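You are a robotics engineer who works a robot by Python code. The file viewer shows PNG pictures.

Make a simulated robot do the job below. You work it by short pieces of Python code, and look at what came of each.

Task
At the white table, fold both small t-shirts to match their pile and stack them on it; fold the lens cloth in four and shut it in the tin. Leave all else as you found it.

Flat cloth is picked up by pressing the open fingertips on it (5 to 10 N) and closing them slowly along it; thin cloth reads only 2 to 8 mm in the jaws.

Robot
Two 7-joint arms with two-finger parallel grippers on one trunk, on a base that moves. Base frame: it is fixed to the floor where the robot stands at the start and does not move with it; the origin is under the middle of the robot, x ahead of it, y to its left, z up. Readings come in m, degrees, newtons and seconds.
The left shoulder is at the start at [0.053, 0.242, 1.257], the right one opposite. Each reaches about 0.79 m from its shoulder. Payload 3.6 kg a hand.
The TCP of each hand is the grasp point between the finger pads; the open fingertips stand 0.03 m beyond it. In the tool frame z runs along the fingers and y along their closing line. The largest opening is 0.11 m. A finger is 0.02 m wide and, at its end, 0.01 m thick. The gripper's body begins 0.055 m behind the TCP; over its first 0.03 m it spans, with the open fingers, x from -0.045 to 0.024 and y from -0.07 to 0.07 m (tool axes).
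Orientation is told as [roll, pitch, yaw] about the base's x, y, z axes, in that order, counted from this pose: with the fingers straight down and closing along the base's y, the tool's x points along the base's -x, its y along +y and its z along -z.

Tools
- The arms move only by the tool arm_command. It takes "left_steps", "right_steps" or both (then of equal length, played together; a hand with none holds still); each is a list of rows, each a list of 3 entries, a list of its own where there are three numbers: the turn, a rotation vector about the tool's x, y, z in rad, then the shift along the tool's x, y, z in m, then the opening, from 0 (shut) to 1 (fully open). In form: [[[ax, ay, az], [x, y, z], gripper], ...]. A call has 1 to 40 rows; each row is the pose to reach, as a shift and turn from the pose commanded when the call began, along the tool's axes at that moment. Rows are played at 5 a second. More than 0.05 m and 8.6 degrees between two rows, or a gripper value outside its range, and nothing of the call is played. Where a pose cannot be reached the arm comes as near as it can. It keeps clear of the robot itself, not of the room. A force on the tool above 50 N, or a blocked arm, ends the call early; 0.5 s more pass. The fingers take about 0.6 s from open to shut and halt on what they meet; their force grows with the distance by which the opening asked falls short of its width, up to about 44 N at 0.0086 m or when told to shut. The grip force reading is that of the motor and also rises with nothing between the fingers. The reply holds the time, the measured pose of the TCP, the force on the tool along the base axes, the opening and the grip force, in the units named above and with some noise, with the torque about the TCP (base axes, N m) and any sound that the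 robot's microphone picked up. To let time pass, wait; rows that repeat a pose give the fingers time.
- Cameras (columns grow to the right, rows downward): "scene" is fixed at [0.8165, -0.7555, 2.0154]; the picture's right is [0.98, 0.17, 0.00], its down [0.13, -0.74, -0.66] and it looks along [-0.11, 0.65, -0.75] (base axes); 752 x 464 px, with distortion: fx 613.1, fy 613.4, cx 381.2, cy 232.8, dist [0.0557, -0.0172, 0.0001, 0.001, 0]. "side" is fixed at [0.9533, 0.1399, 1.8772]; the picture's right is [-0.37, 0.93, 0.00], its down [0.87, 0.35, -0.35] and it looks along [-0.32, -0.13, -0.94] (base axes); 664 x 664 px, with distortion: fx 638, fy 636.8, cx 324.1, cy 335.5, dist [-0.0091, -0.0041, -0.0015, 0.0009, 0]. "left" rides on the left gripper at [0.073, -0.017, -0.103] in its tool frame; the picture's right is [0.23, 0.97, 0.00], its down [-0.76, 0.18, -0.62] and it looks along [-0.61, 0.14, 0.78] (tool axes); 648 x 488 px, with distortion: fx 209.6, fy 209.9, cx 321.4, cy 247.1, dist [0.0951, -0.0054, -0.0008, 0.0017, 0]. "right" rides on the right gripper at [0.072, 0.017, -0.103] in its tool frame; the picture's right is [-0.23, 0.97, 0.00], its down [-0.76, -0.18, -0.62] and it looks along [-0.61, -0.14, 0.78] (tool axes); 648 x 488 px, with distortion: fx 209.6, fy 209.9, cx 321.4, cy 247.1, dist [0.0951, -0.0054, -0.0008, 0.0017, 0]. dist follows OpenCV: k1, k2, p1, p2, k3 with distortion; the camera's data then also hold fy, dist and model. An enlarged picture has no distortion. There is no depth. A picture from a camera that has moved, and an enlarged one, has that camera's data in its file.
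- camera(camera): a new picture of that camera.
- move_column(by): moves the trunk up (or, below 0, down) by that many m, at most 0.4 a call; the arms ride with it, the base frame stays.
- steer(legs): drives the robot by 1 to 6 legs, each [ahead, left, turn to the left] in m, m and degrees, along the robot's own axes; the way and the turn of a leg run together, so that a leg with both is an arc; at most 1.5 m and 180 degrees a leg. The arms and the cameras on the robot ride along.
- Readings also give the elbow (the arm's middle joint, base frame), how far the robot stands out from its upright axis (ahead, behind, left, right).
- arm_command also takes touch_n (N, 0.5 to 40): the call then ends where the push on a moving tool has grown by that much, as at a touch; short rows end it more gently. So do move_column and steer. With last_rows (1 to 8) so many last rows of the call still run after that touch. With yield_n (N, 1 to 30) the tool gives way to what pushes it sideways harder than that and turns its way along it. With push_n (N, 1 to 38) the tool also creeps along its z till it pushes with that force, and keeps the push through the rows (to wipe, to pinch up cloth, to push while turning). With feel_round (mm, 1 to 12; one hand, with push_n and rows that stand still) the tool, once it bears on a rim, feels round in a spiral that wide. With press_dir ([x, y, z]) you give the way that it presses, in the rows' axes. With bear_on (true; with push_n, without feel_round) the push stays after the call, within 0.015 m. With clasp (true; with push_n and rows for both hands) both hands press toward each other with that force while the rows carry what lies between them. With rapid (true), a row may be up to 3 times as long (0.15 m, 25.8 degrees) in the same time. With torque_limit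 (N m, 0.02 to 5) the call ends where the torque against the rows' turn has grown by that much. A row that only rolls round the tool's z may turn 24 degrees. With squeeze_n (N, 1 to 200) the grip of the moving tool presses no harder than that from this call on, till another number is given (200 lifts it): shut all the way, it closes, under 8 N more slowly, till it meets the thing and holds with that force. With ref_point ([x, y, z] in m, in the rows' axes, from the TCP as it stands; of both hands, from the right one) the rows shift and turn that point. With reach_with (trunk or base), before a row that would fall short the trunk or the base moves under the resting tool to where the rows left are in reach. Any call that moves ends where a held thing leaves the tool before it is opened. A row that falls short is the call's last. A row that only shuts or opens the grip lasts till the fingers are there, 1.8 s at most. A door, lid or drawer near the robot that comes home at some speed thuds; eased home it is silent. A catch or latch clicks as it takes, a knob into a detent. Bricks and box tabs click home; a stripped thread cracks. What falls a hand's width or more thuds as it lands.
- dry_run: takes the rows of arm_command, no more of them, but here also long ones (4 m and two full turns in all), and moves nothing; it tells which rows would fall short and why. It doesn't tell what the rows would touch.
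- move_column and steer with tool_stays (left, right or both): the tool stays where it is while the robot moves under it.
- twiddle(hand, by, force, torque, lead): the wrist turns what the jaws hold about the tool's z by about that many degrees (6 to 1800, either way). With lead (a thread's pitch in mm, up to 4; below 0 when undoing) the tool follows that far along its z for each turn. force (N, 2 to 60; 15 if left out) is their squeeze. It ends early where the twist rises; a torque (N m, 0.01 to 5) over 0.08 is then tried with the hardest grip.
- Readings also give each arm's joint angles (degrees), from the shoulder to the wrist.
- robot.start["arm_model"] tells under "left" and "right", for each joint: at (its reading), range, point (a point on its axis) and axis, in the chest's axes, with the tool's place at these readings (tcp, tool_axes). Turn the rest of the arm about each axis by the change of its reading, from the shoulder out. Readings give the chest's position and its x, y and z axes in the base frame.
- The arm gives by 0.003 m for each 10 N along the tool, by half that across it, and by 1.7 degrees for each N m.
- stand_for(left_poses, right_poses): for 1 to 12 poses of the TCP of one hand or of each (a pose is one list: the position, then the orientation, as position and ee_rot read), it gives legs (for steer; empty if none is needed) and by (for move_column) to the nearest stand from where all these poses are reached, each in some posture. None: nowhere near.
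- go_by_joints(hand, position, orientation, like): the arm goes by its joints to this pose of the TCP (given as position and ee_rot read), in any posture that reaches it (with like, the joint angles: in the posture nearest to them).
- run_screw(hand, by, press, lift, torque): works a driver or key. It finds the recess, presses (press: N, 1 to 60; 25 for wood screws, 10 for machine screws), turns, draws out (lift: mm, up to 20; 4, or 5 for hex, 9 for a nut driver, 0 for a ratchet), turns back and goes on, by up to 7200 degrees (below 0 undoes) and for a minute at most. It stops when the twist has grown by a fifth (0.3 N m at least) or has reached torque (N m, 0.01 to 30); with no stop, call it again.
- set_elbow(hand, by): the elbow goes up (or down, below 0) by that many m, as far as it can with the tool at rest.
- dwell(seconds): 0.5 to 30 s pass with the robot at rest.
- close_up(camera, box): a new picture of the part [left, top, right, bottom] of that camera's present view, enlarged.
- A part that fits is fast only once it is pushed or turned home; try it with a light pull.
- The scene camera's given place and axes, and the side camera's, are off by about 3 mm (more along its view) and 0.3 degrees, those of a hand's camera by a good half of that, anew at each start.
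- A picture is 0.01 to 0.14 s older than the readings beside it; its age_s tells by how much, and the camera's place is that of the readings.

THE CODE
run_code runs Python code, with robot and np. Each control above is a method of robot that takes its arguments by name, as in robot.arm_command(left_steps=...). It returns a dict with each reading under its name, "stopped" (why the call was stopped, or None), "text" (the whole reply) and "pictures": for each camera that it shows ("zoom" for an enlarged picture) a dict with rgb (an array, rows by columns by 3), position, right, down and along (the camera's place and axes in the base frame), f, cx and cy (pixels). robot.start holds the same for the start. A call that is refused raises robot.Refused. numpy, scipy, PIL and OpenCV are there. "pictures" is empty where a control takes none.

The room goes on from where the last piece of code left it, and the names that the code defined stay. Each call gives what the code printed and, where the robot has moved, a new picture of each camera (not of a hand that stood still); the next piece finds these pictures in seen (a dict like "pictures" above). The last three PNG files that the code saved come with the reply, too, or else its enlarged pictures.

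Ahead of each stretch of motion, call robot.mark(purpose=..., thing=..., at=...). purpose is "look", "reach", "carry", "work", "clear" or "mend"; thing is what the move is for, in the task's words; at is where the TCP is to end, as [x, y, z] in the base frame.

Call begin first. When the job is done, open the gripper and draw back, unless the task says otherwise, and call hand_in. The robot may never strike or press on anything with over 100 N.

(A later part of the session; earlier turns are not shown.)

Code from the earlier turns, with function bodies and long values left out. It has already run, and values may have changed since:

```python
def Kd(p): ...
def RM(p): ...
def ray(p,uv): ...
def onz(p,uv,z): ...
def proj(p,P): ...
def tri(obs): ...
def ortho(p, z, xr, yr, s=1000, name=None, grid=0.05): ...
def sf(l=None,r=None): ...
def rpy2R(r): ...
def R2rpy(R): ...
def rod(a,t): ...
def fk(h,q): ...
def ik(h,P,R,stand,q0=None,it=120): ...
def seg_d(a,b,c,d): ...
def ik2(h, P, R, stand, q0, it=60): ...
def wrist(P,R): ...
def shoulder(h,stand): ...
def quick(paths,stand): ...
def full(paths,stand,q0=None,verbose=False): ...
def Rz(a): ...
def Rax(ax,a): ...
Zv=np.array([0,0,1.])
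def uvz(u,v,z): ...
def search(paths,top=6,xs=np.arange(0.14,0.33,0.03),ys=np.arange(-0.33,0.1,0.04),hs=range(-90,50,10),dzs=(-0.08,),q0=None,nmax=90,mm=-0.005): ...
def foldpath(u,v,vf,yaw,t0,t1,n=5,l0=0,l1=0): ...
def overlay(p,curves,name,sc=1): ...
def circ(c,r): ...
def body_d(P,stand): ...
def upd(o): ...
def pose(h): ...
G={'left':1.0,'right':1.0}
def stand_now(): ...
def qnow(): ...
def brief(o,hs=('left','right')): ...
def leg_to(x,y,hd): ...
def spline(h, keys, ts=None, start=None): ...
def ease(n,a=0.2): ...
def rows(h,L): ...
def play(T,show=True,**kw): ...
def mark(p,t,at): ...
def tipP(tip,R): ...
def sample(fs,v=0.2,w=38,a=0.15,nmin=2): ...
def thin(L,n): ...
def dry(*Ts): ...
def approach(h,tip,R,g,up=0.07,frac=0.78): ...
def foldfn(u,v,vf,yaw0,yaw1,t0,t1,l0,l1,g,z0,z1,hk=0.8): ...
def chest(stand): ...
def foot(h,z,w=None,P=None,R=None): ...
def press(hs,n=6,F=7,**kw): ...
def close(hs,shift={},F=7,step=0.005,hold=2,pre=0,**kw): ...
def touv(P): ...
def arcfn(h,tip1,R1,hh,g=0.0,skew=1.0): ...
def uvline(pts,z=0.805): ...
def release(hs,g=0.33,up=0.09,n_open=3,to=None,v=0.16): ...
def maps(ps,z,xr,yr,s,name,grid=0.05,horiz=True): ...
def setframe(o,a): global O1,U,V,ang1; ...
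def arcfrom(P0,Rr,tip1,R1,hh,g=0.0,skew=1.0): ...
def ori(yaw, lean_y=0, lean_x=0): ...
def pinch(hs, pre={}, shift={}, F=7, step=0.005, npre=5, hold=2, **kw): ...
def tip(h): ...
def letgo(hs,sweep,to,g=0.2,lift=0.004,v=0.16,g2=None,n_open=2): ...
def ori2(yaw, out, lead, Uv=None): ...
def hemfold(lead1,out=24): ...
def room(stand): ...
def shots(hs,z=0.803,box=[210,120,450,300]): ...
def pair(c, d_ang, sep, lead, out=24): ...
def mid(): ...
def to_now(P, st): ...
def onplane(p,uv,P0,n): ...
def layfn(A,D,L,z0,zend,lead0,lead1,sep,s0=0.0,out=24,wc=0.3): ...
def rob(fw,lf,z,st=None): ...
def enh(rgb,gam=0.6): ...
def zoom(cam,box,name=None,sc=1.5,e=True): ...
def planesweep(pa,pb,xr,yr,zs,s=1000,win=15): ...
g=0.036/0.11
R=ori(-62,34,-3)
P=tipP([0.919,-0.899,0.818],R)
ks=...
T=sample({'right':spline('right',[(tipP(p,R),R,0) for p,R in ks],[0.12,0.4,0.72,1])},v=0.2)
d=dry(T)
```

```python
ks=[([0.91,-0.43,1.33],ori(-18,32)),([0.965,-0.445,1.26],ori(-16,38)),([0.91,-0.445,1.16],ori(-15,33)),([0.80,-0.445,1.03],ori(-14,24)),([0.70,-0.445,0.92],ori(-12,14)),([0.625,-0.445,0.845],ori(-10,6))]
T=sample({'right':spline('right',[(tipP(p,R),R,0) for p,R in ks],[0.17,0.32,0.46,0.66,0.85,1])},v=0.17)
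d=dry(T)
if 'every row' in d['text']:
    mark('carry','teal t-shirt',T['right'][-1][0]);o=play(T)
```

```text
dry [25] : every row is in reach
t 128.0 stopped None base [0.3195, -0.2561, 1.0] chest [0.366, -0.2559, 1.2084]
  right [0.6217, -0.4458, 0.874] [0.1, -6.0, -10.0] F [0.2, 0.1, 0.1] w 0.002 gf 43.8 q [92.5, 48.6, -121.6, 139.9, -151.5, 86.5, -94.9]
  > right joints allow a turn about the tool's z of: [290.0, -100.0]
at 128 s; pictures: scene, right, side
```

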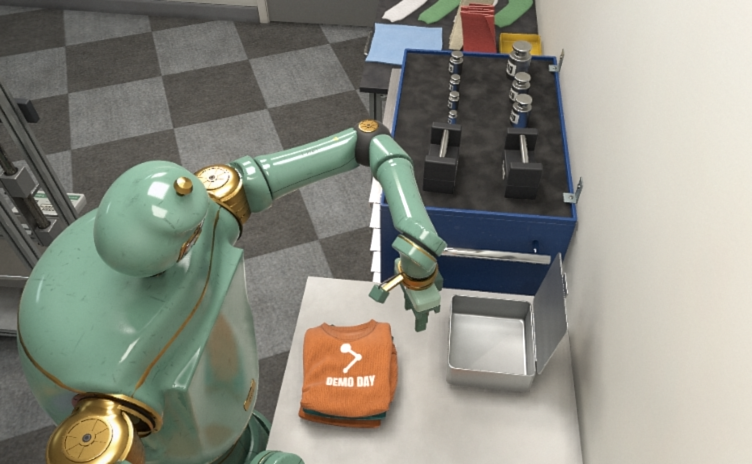

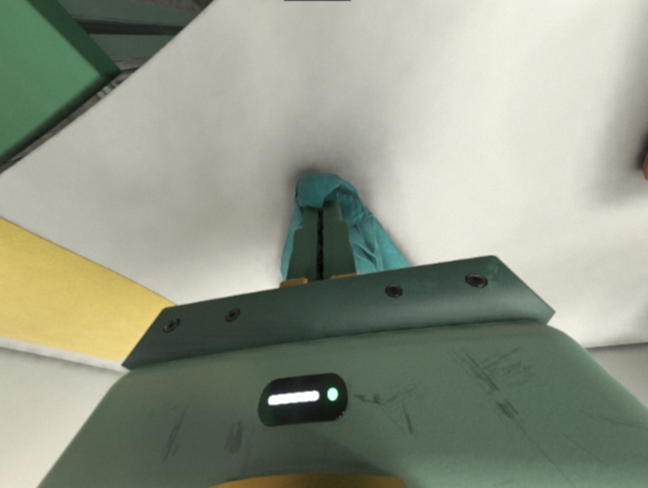

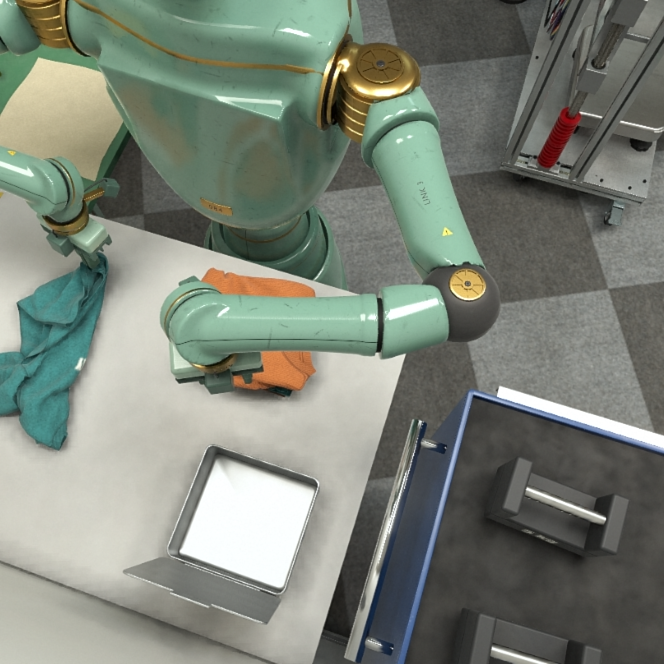

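```python
P,R=pose('right');g=0.4
T={'right':[(P,R,0.2),(P+0.002*Zv,R,g)]};G['right']=g
R1=ori(-25,0)
T2=sample({'right':spline('right',[(P+0.05*Zv,R,g),(np.array([0.76,-0.54,1.04]),R1,g)],[0.3,1],start=(P+0.002*Zv,R))},v=0.18);G['right']=0
T={'right':T['right']+T2['right']}
mark('clear','teal t-shirt',T['right'][-1][0]);o=play(T)
Za=zoom('side',[0,245,150,395],'a.png',1.6);Zb=zoom('side',[0,330,130,460],'b.png',1.4)
```

```text
t 129.7 stopped None base [0.3195, -0.2561, 1.0] chest [0.3661, -0.2559, 1.2084]
  right [0.6227, -0.4453, 0.9173] [0.2, -5.9, -10.0] F [-0.4, -0.2, 0.2] w 0.0439 gf 0.2 q [98.8, 50.3, -118.2, 144.1, -144.5, 89.9, -97.3]
  > right hand out of reach, approached as far as the arm can: row 4 (row 4: joint 4 at its end (1 is at the shoulder); short by 0.009 m and 0.0 degrees)
  > right joints allow a turn about the tool's z of: [290.0, -100.0]
at 130 s; pictures: scene, right, side, a.png, b.png
```

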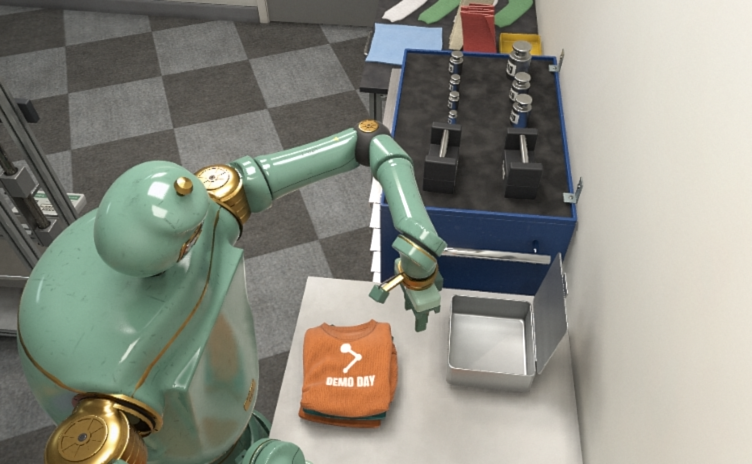

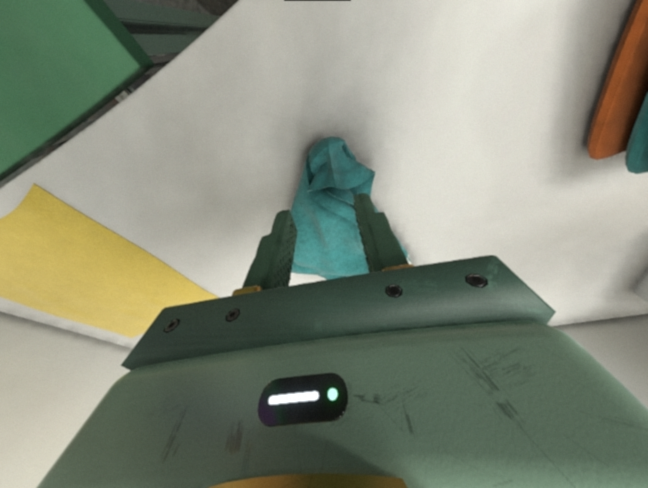

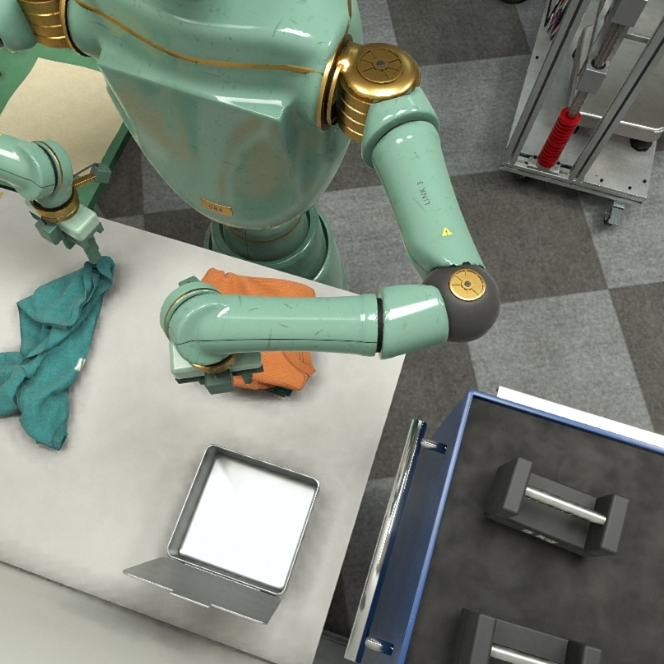

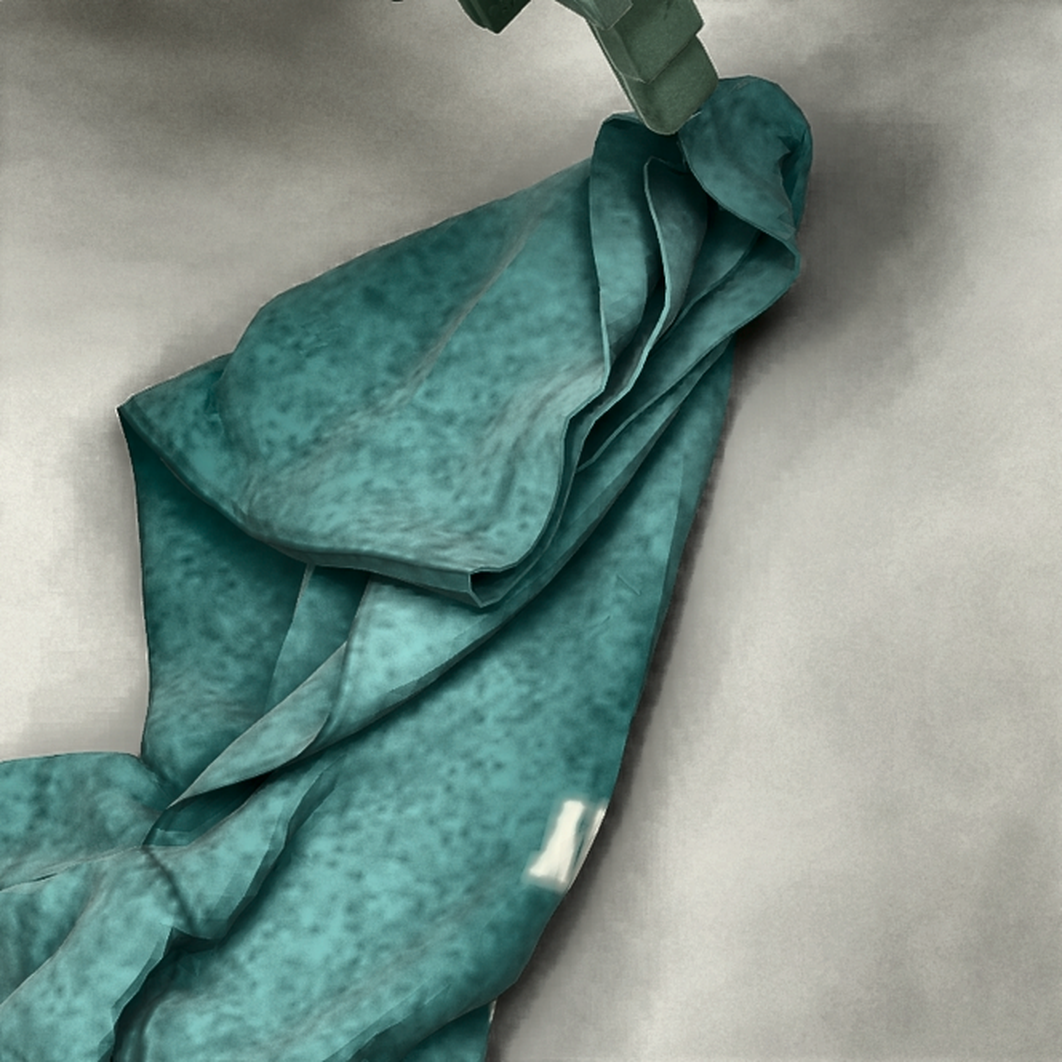

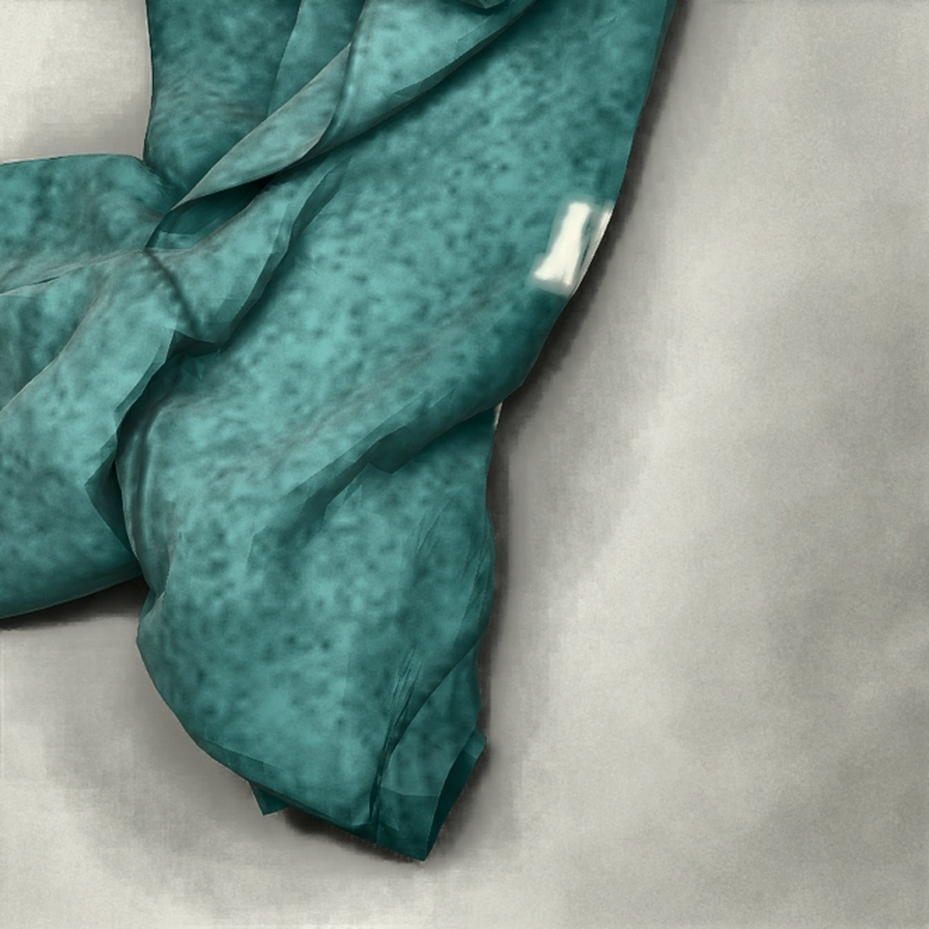

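```python
for z_ in (0.82,0.84):print(z_,onz(Za,np.array((477,590))/1.6,z_),onz(Za,np.array((170,805))/1.6,z_))
G['right']=0.4
R1=ori(-25,-6)
T=sample({'right':spline('right',[(np.array([0.68,-0.46,0.955]),ori(-15,0),0.4),(np.array([0.775,-0.49,0.99]),R1,0.4)],[0.4,1])},v=0.18)
d=dry(T)
if 'every row' in d['text']:
    mark('reach','teal t-shirt, hem corner',T['right'][-1][0]);o=play(T)
    Zr=zoom('right',[170,0,520,260],'a.png',2);Zs=zoom('side',[0,300,100,400],'b.png',1.5)
```

```text
0.82 [ 0.7468 -0.4366  0.82  ] [ 0.8254 -0.4784  0.82  ]
0.84 [ 0.7507 -0.4257  0.84  ] [ 0.8278 -0.4667  0.84  ]
dry [6] : every row is in reach
t 132.0 stopped None base [0.3195, -0.2561, 1.0] chest [0.366, -0.2559, 1.2084]
  right [0.775, -0.4901, 0.9892] [-0.2, 5.9, -25.0] F [-0.2, -0.2, 0.4] w 0.0439 gf 0.0 q [107.8, 50.3, -108.5, 107.0, -109.3, 94.8, -128.5]
  > right joints allow a turn about the tool's z of: [330.0, -40.0]
at 132 s; pictures: scene, right, side, a.png, b.png
```

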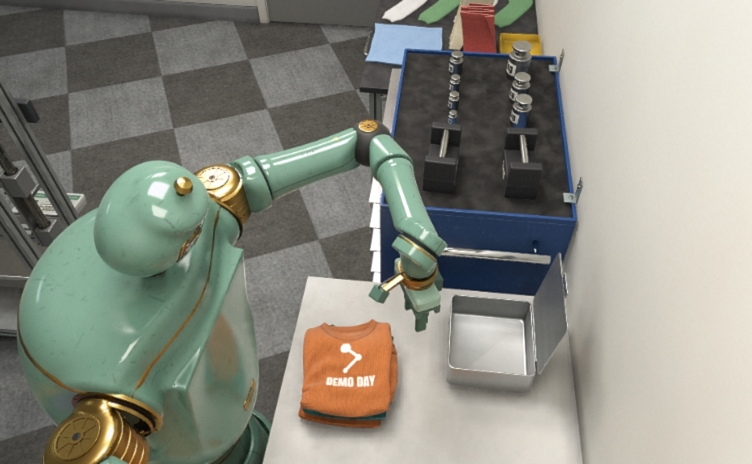

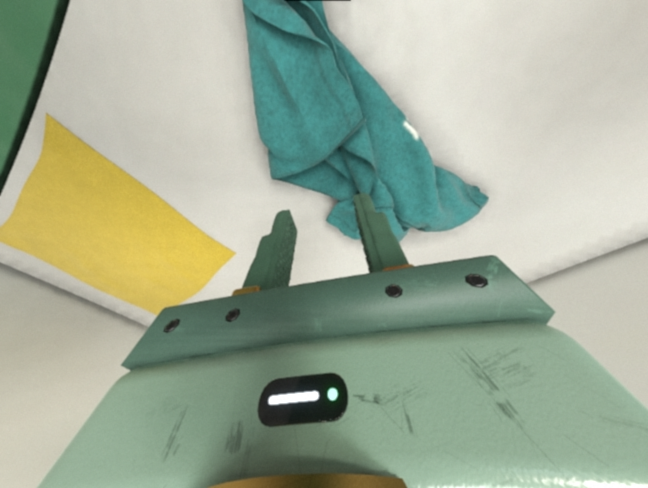

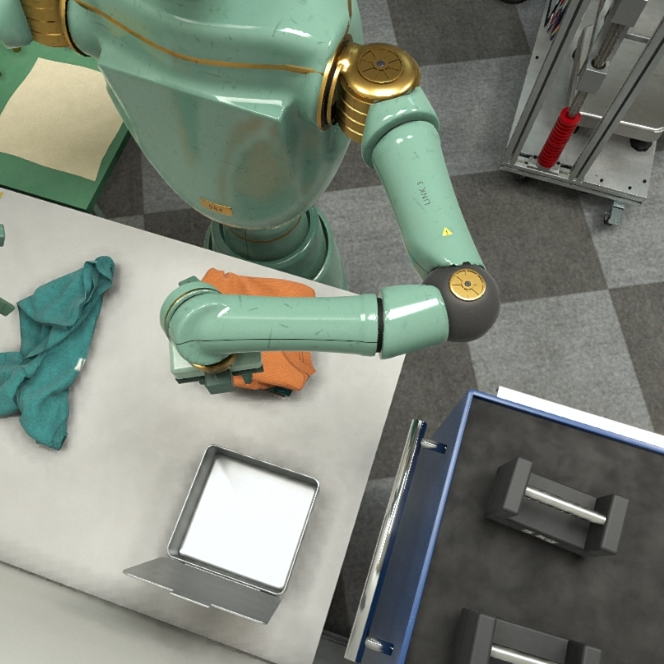

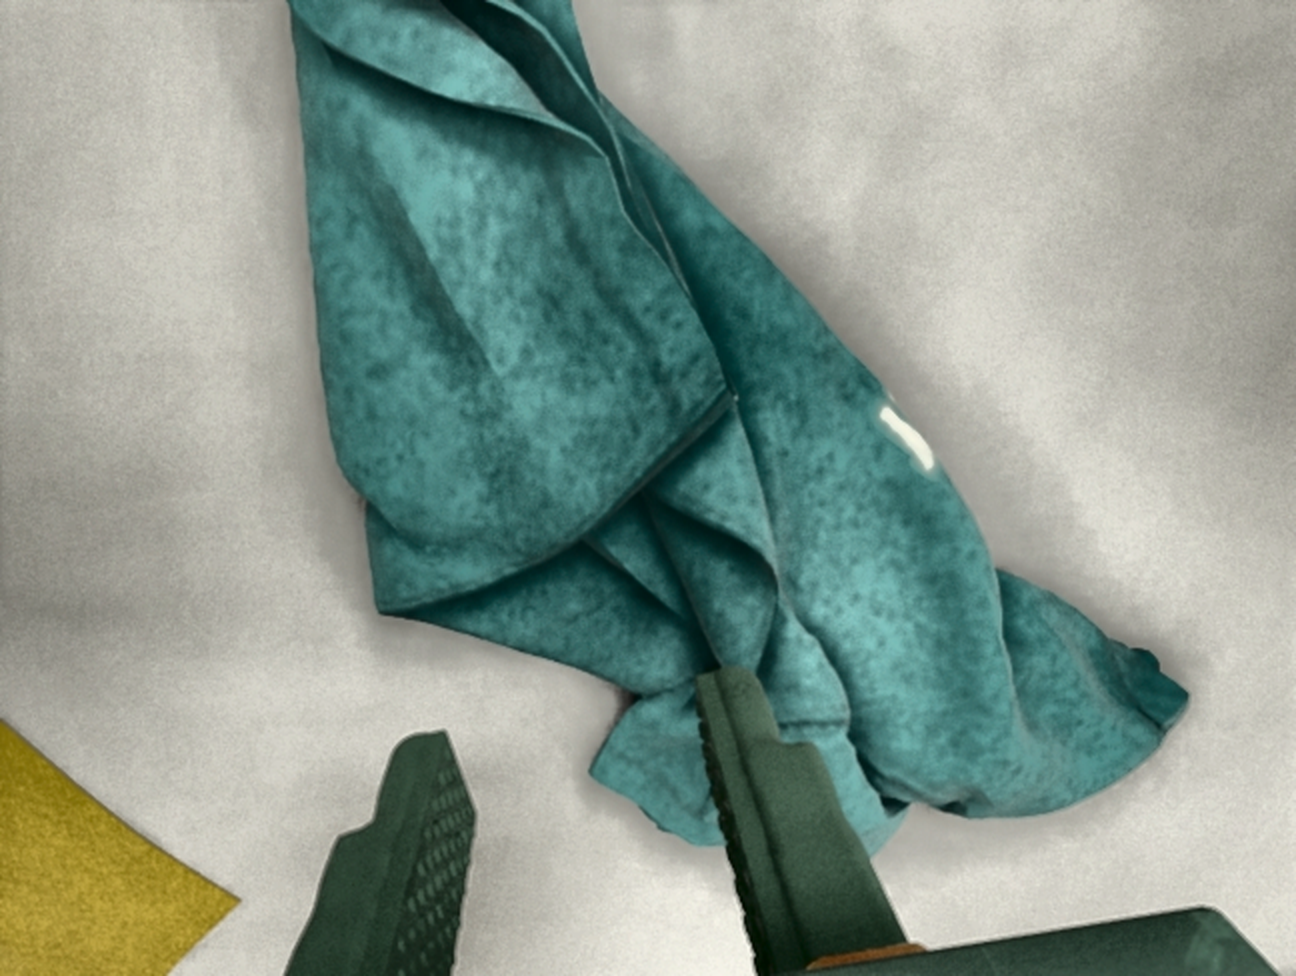

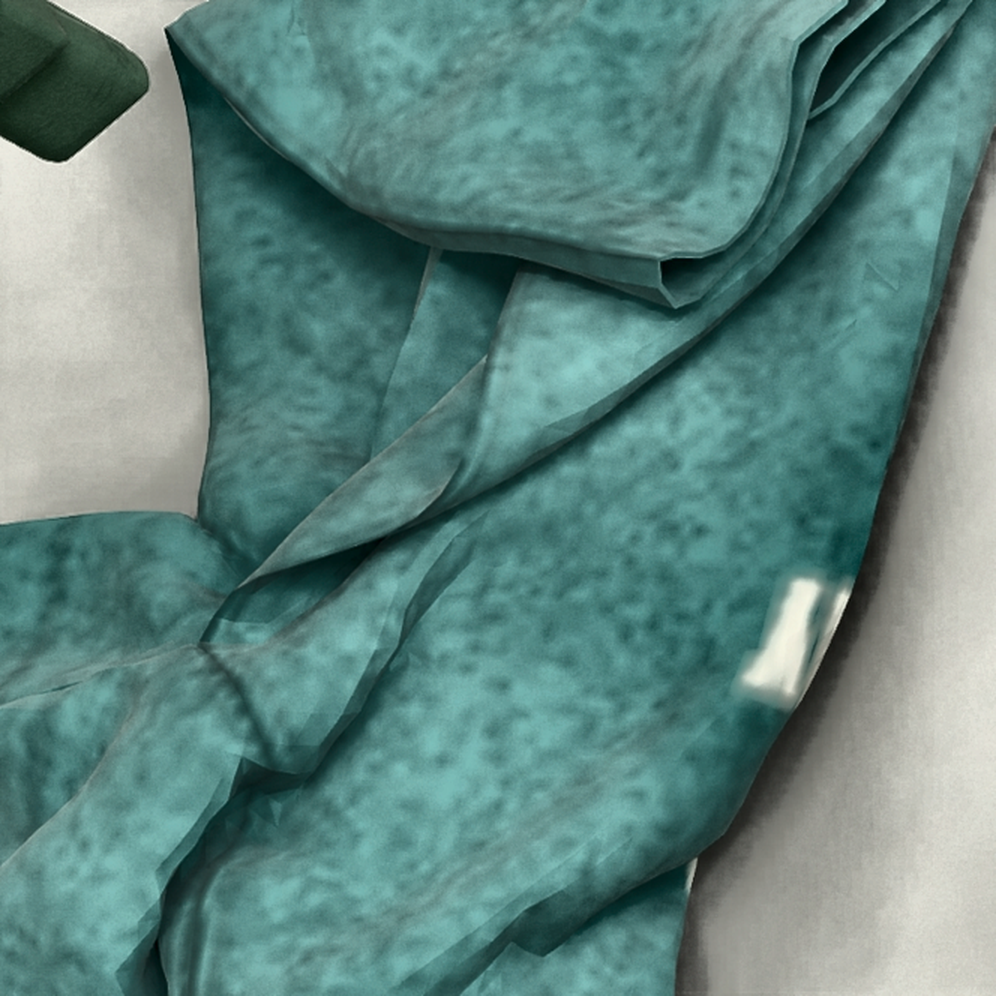

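```python
print('C1 top',tri([(Zs,np.array((660,260))/1.5),(Zr,np.array((724,384))/2)]))
print('C1 low',tri([(Zs,np.array((680,305))/1.5),(Zr,np.array((736,398))/2)]))
print('seam end',tri([(Zs,np.array((166,30))/1.5),(Zr,np.array((379,612))/2)]))
print('kink',tri([(Za,np.array((606,385))/1.6),(Zr,np.array((607,153))/2)]))
Zs2=zoom('side',[20,260,130,370])
Zm,Cm=planesweep(Zs2,Zr,(0.62,0.86),(-0.56,-0.36),np.arange(0.80,0.90,0.002),win=17)
print('     ',' '.join('%.2f'%y for y in np.arange(-0.39,-0.535,-0.01)))
for x in np.arange(0.80,0.655,-0.01):
    print('%.2f '%x,' '.join(('%.3f'%Zm[int((0.86-x)*1000),int((-0.36-y)*1000)]) if Cm[int((0.86-x)*1000),int((-0.36-y)*1000)]>0.55 else '  -  ' for y in np.arange(-0.39,-0.535,-0.01)))
maps([Zs2,Zr],0.84,(0.62,0.86),(-0.56,-0.36),3500,'m.png',grid=0.02)
```

```text
C1 top (array([ 0.752 , -0.4263,  0.8487]), [0.0032, 0.0032])
C1 low (array([ 0.757 , -0.4243,  0.8394]), [0.004, 0.004])
seam end (array([ 0.7403, -0.5488,  0.8216]), [0.0034, 0.0034])
kink (array([ 0.6947, -0.4228,  0.8423]), [0.004, 0.004])
      -0.39 -0.40 -0.41 -0.42 -0.43 -0.44 -0.45 -0.46 -0.47 -0.48 -0.49 -0.50 -0.51 -0.52 -0.53
0.80    -     -     -     -     -     -     -     -     -     -     -     -     -     -     -  
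0.79    -     -     -     -     -     -     -   0.826   -   0.804   -     -     -     -     -  
0.78    -   0.816   -   0.832 0.834   -   0.826 0.824   -     -     -     -     -     -     -  
0.77  0.866   -     -   0.830   -     -     -     -     -     -     -     -     -     -     -  
0.76    -     -     -     -     -     -     -     -   0.852 0.852 0.858   -     -     -     -  
0.75    -     -     -   0.824   -   0.860 0.858 0.856 0.854 0.854 0.858   -     -     -     -  
0.74  0.848   -     -   0.820   -     -     -     -     -     -     -     -   0.850   -     -  
0.73  0.848   -   0.876 0.818 0.832   -     -     -     -     -     -     -     -     -     -  
0.72    -     -   0.848   -     -   0.800   -     -     -     -     -     -     -     -     -  
0.71  0.800   -   0.846   -     -   0.800   -     -     -     -     -     -     -   0.820 0.812
0.70    -     -   0.818   -     -   0.834   -     -     -     -     -     -     -   0.820 0.816
0.69    -     -     -     -     -     -     -     -     -     -     -     -   0.820 0.820 0.820
0.68    -     -     -     -     -     -     -     -     -     -     -   0.822 0.820 0.820 0.816
0.67    -     -     -     -     -     -   0.824   -     -     -   0.822 0.822 0.822 0.820 0.810
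0.66    -     -     -     -     -   0.828 0.824 0.824 0.824 0.824 0.822 0.820 0.820 0.812 0.800
at 132 s; pictures: m.png
```

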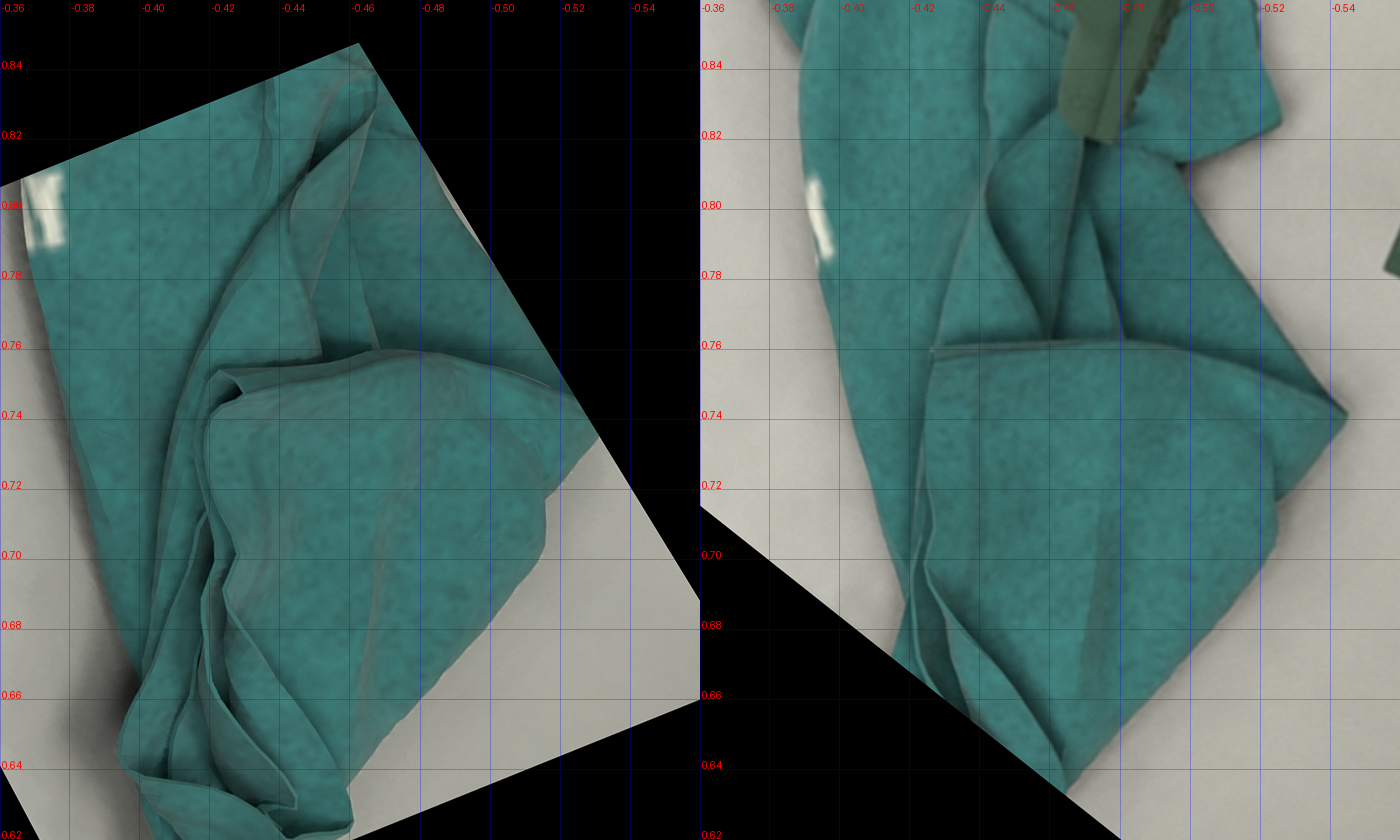

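```python
R=ori(-90,-5);g=0.028/0.11
tg=np.array([0.735,-0.444,0.862]);P=tipP(tg,R)
T=sample({'right':spline('right',[(P+0.04*Zv,R,g),(P,R,g)],[0.75,1])},v=0.18,w=41)
d=dry(T)
if 'every row' in d['text']:
    mark('reach','teal t-shirt, hem corner',P);o=play(T);shots(['right'],0.84)
```

```text
dry [11] : every row is in reach
t 134.8 stopped None base [0.3195, -0.2561, 1.0] chest [0.366, -0.2558, 1.2084]
  right [0.7357, -0.4462, 0.8919] [-0.2, 4.9, -89.9] F [-0.5, -0.2, 0.6] w 0.027 gf 0.1 q [88.1, 49.4, -102.9, 115.6, -126.5, 83.5, -45.0]
  > right joints allow a turn about the tool's z of: [240.0, -140.0]
at 135 s; pictures: scene, right, side, right.png
```

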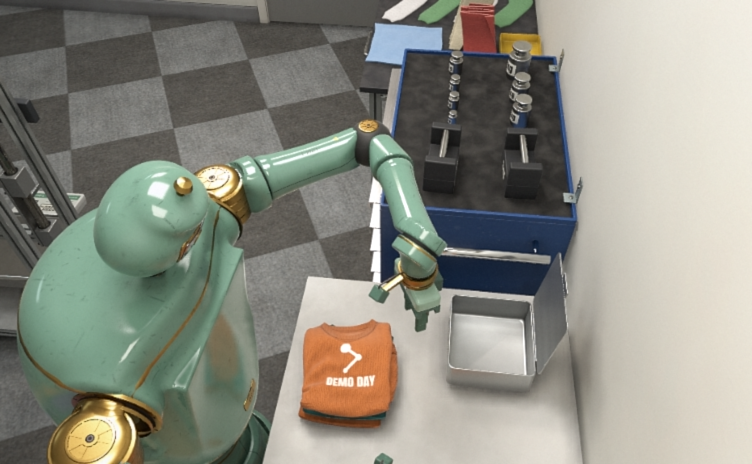

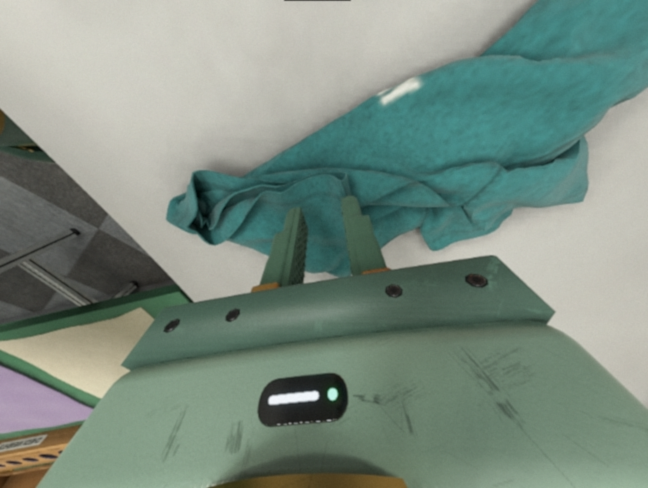

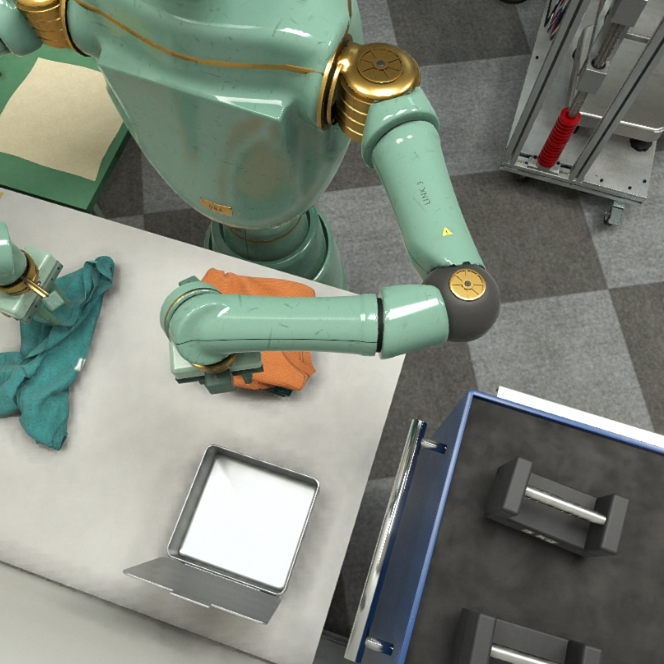

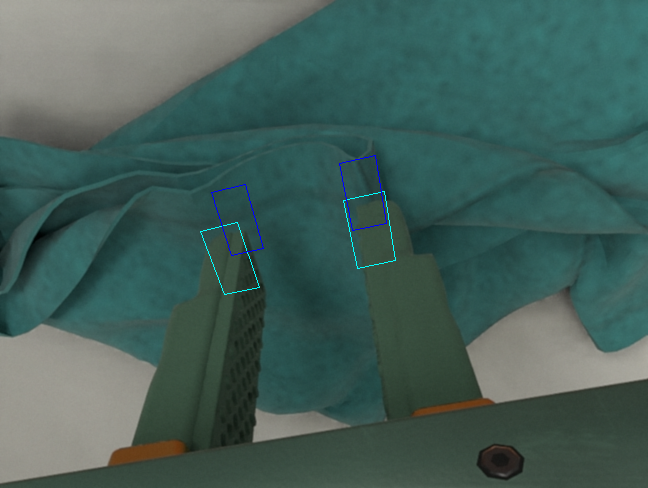

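```python
P,R=pose('right')
T=sample({'right':spline('right',[(P+np.array([-0.005,-0.005,-0.034]),R,g)])},v=0.06)
mark('work','pinch the teal t-shirt at a hem corner',T['right'][-1][0]);o=play(T)
o=pinch(['right'],npre=8,F=5.5,hold=3,step=0.0045)
shots(['right'],None,[170,90,470,315])
```

```text
t 135.8 stopped None base [0.3195, -0.2561, 1.0] chest [0.366, -0.2559, 1.2084]
  right [0.73, -0.4518, 0.8582] [-0.3, 4.8, -89.9] F [-0.2, 0.0, 0.7] w 0.027 gf 0.1 q [83.9, 49.3, -104.1, 113.8, -129.2, 79.6, -43.9]
  > right joints allow a turn about the tool's z of: [240.0, -140.0]
t 145.6 stopped None base [0.3195, -0.2561, 1.0] chest [0.3658, -0.2557, 1.2084]
  right [0.7306, -0.4506, 0.8395] [-0.1, 5.0, -89.9] F [0.0, 0.2, 5.2] w 0.0022 gf 44.1 q [81.5, 48.3, -104.4, 111.7, -130.3, 77.3, -43.4]
  > right joints allow a turn about the tool's z of: [240.0, -140.0]
at 146 s; pictures: scene, right, side, right.png
```

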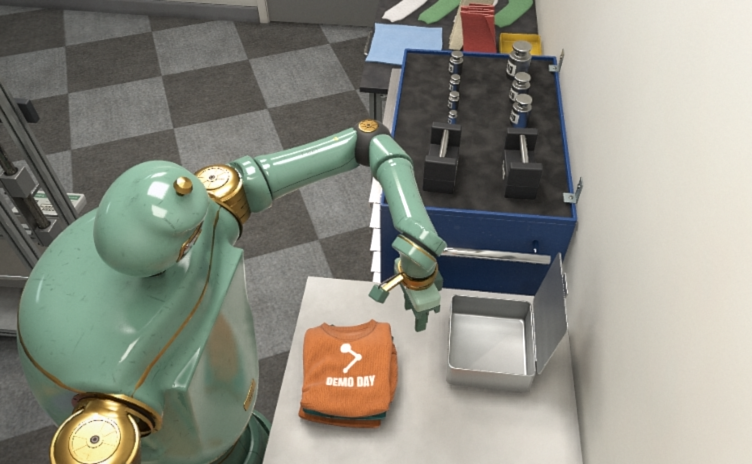

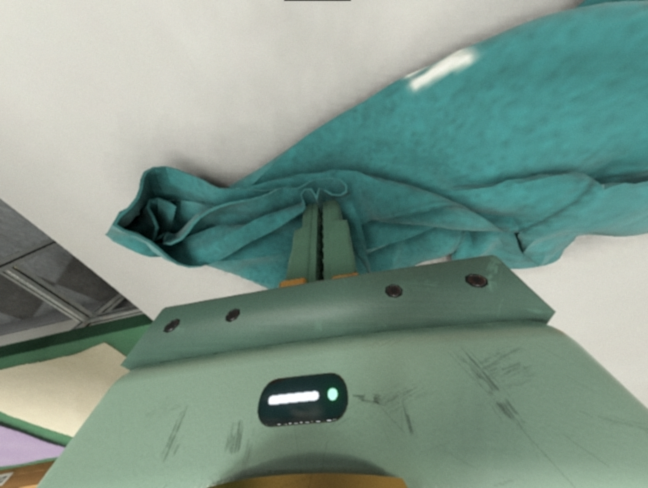

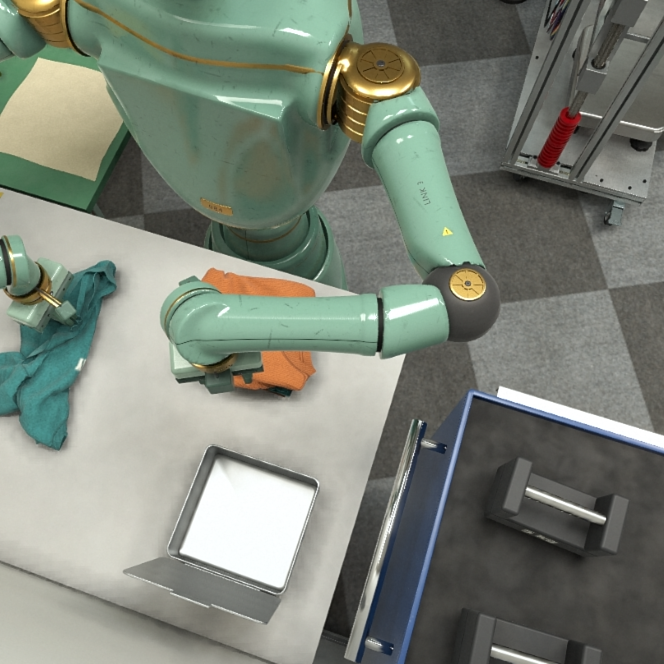

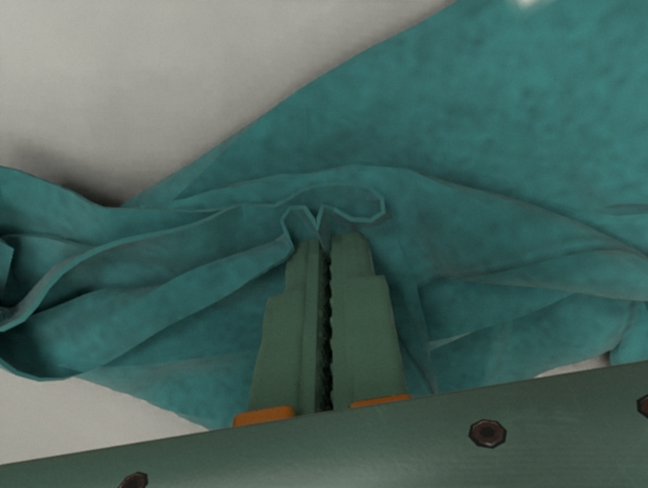

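```python
fr=arcfrom(*pose('right'),[0.655,-0.585,0.875],ori(-60,-10),0.06)
T=sample({'right':fr},v=0.14);d=dry(T)
if 'every row' in d['text']:
    mark('work','spread the teal t-shirt',fr(1)[0]);o=play(T)
    Zs=zoom('side',[10,235,140,365],'a.png',1.6);Zr=zoom('right',[330,0,648,240],'b.png',2)
```

```text
dry [9] : every row is in reach
t 147.8 stopped None base [0.3195, -0.2561, 1.0] chest [0.3659, -0.256, 1.2084]
  right [0.6568, -0.589, 0.9028] [0.0, 9.9, -60.3] F [-0.2, 0.1, 0.3] w 0.0022 gf 44.3 q [91.6, 80.8, -108.0, 125.2, -118.1, 81.2, -98.3]
  > right joints allow a turn about the tool's z of: [270.0, -70.0]
at 148 s; pictures: scene, right, side, a.png, b.png
```

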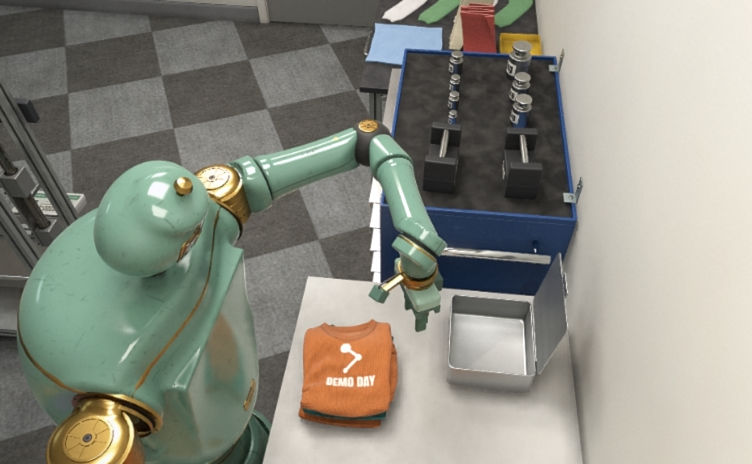

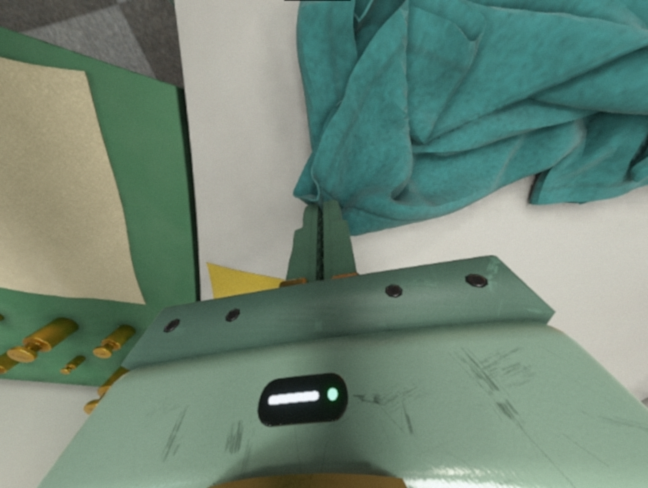

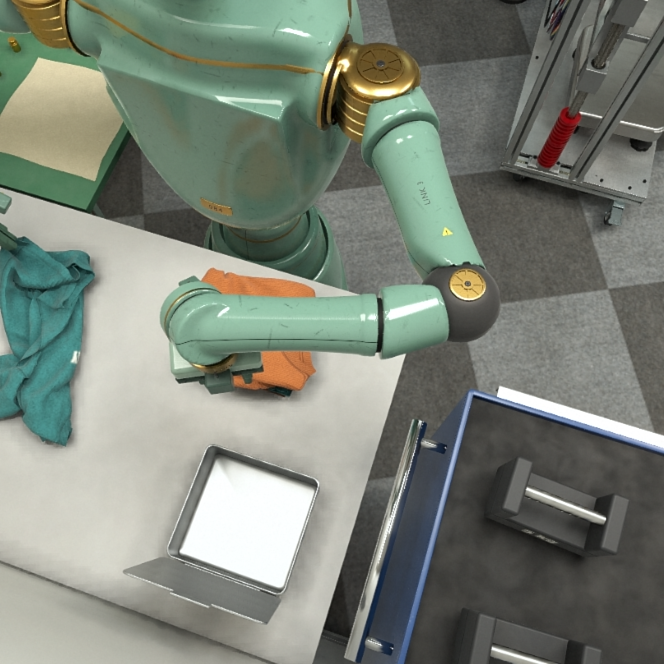

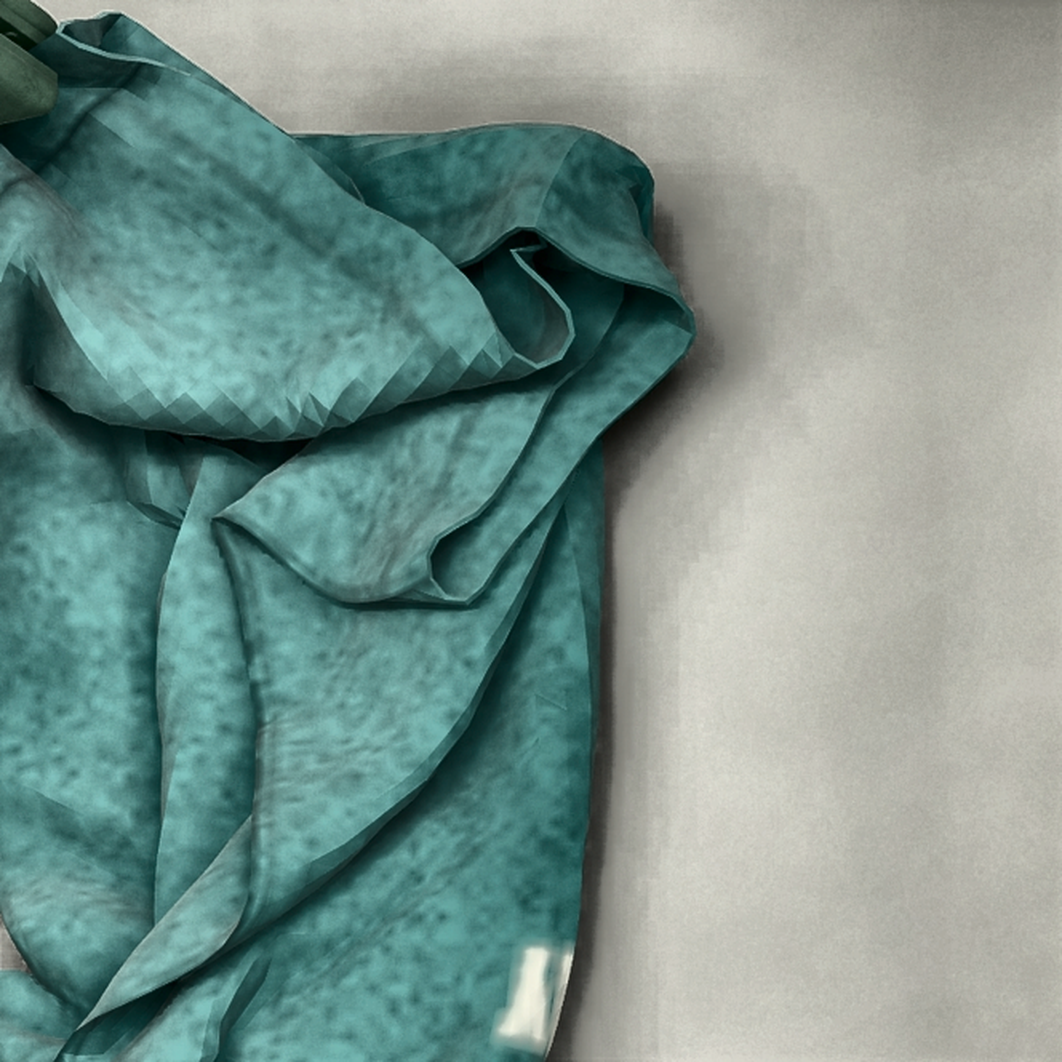

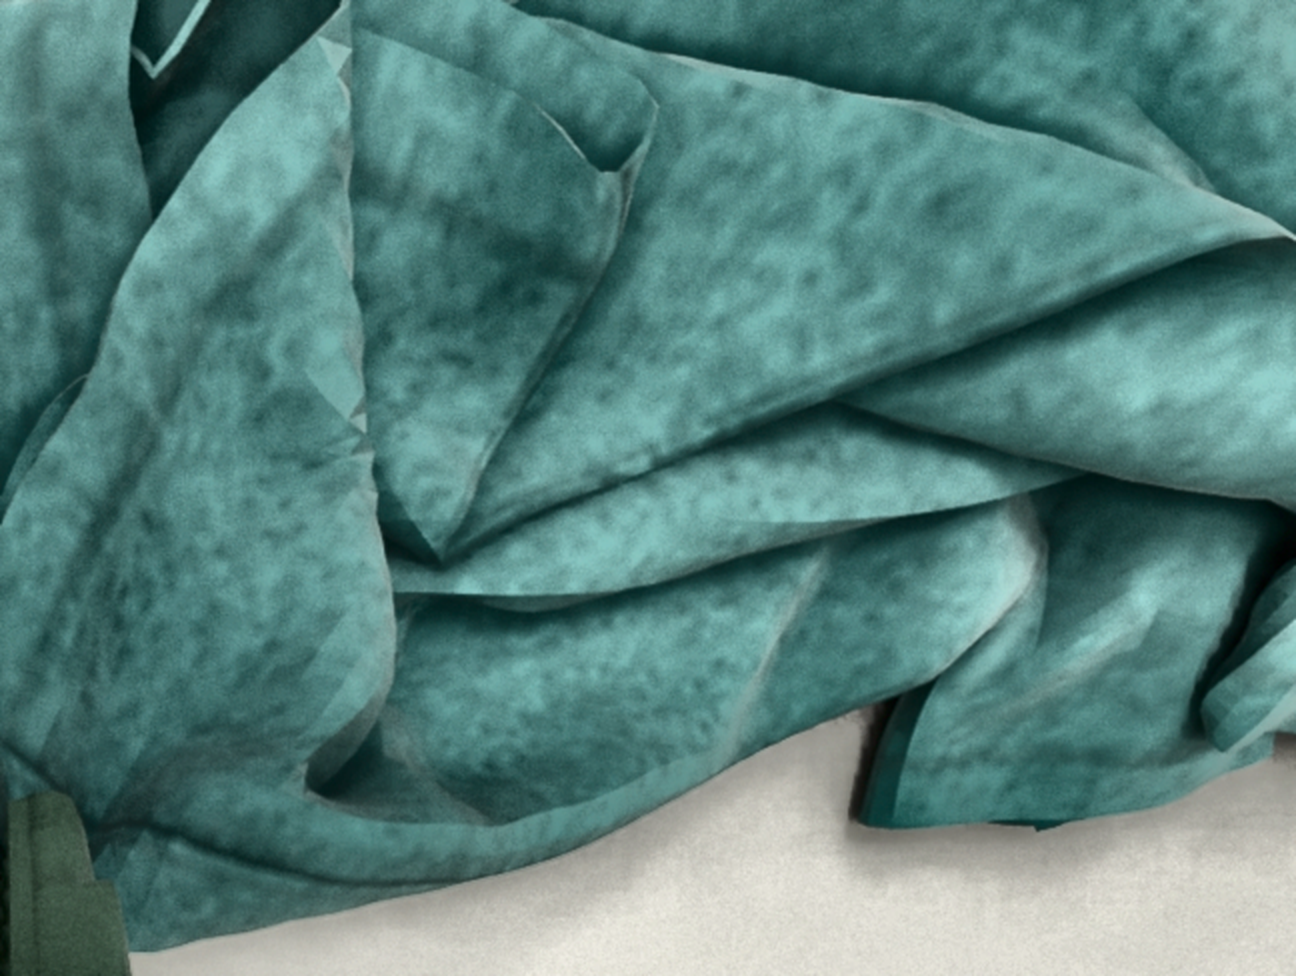

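```python
c2,e=tri([(Zs,np.array((432,562))/1.6),(Zr,np.array((603,170))/2)]);print(c2,e)
c2b,e=tri([(Zs,np.array((470,602))/1.6),(Zr,np.array((656,102))/2)]);print(c2b,e)
c2s,e=tri([(Zs,np.array((216,520))/1.6),(Zr,np.array((442,562))/2)]);print(c2s,e)
maps([Zs,Zr],float(c2[2]),(0.62,0.80),(-0.56,-0.38),3500,'m.png',grid=0.02)
```

```text
[ 0.712  -0.4672  0.825 ] [0.0034, 0.0034]
[ 0.7163 -0.4568  0.8211] [0.0034, 0.0034]
[ 0.7191 -0.5221  0.8177] [0.0036, 0.0036]
at 148 s; pictures: m.png
```

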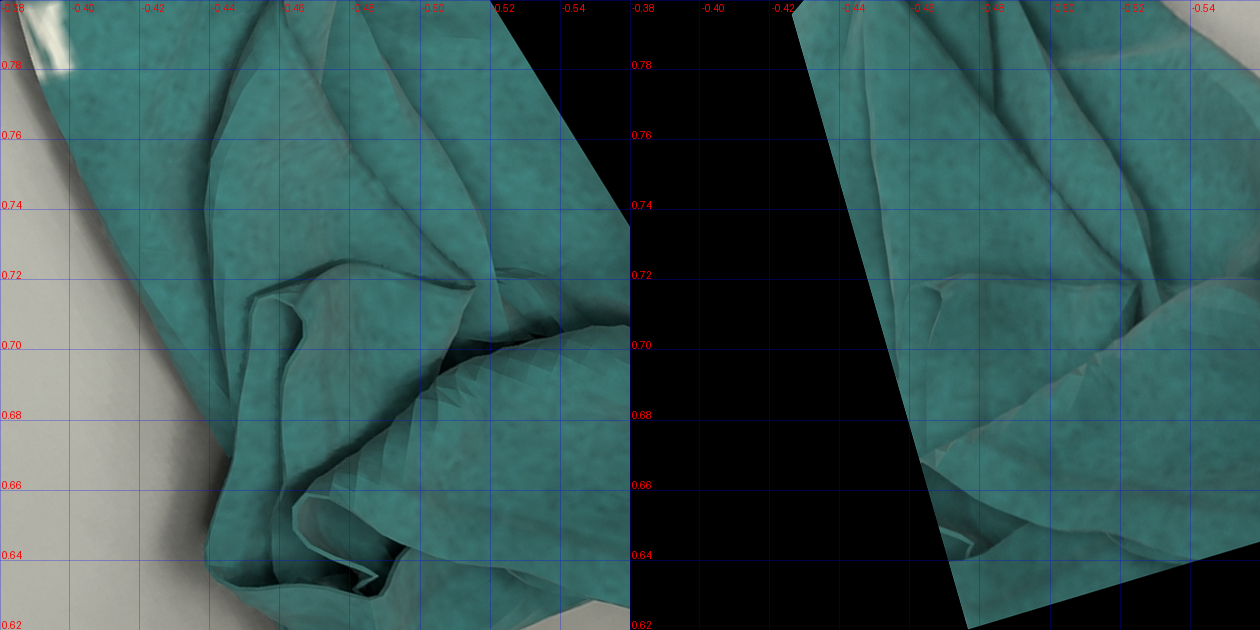

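```python
R=ori(88,-18);g=0.028/0.11
tg=np.array([0.704,-0.468,0.845]);P=tipP(tg,R)
T=sample({'left':spline('left',[(P-0.06*R[:,2],R,g),(P,R,g)],[0.8,1])},v=0.21,w=41)
d=dry(T)
if 'every row' in d['text']:
    mark('reach','teal t-shirt, other hem corner',P);o=play(T)
    p=robot.close_up(camera='left',box=[210,120,450,300])['pictures']['zoom'];p['rgb']=enh(p['rgb']);overlay(p,foot('left',0.82),'left.png')
```

```text
dry [12] : every row is in reach
t 151.4 stopped None base [0.3195, -0.2561, 1.0] chest [0.3658, -0.2561, 1.2087]
  left [0.7057, -0.4582, 0.8732] [0.0, 17.9, 88.1] F [0.0, -0.6, 0.0] w 0.0272 gf 0.1 q [69.9, -14.9, -87.6, 69.1, -139.7, 84.9, -34.4]
  > left joints allow a turn about the tool's z of: [150.0, -220.0]
at 151 s; pictures: scene, left, side, left.png
```

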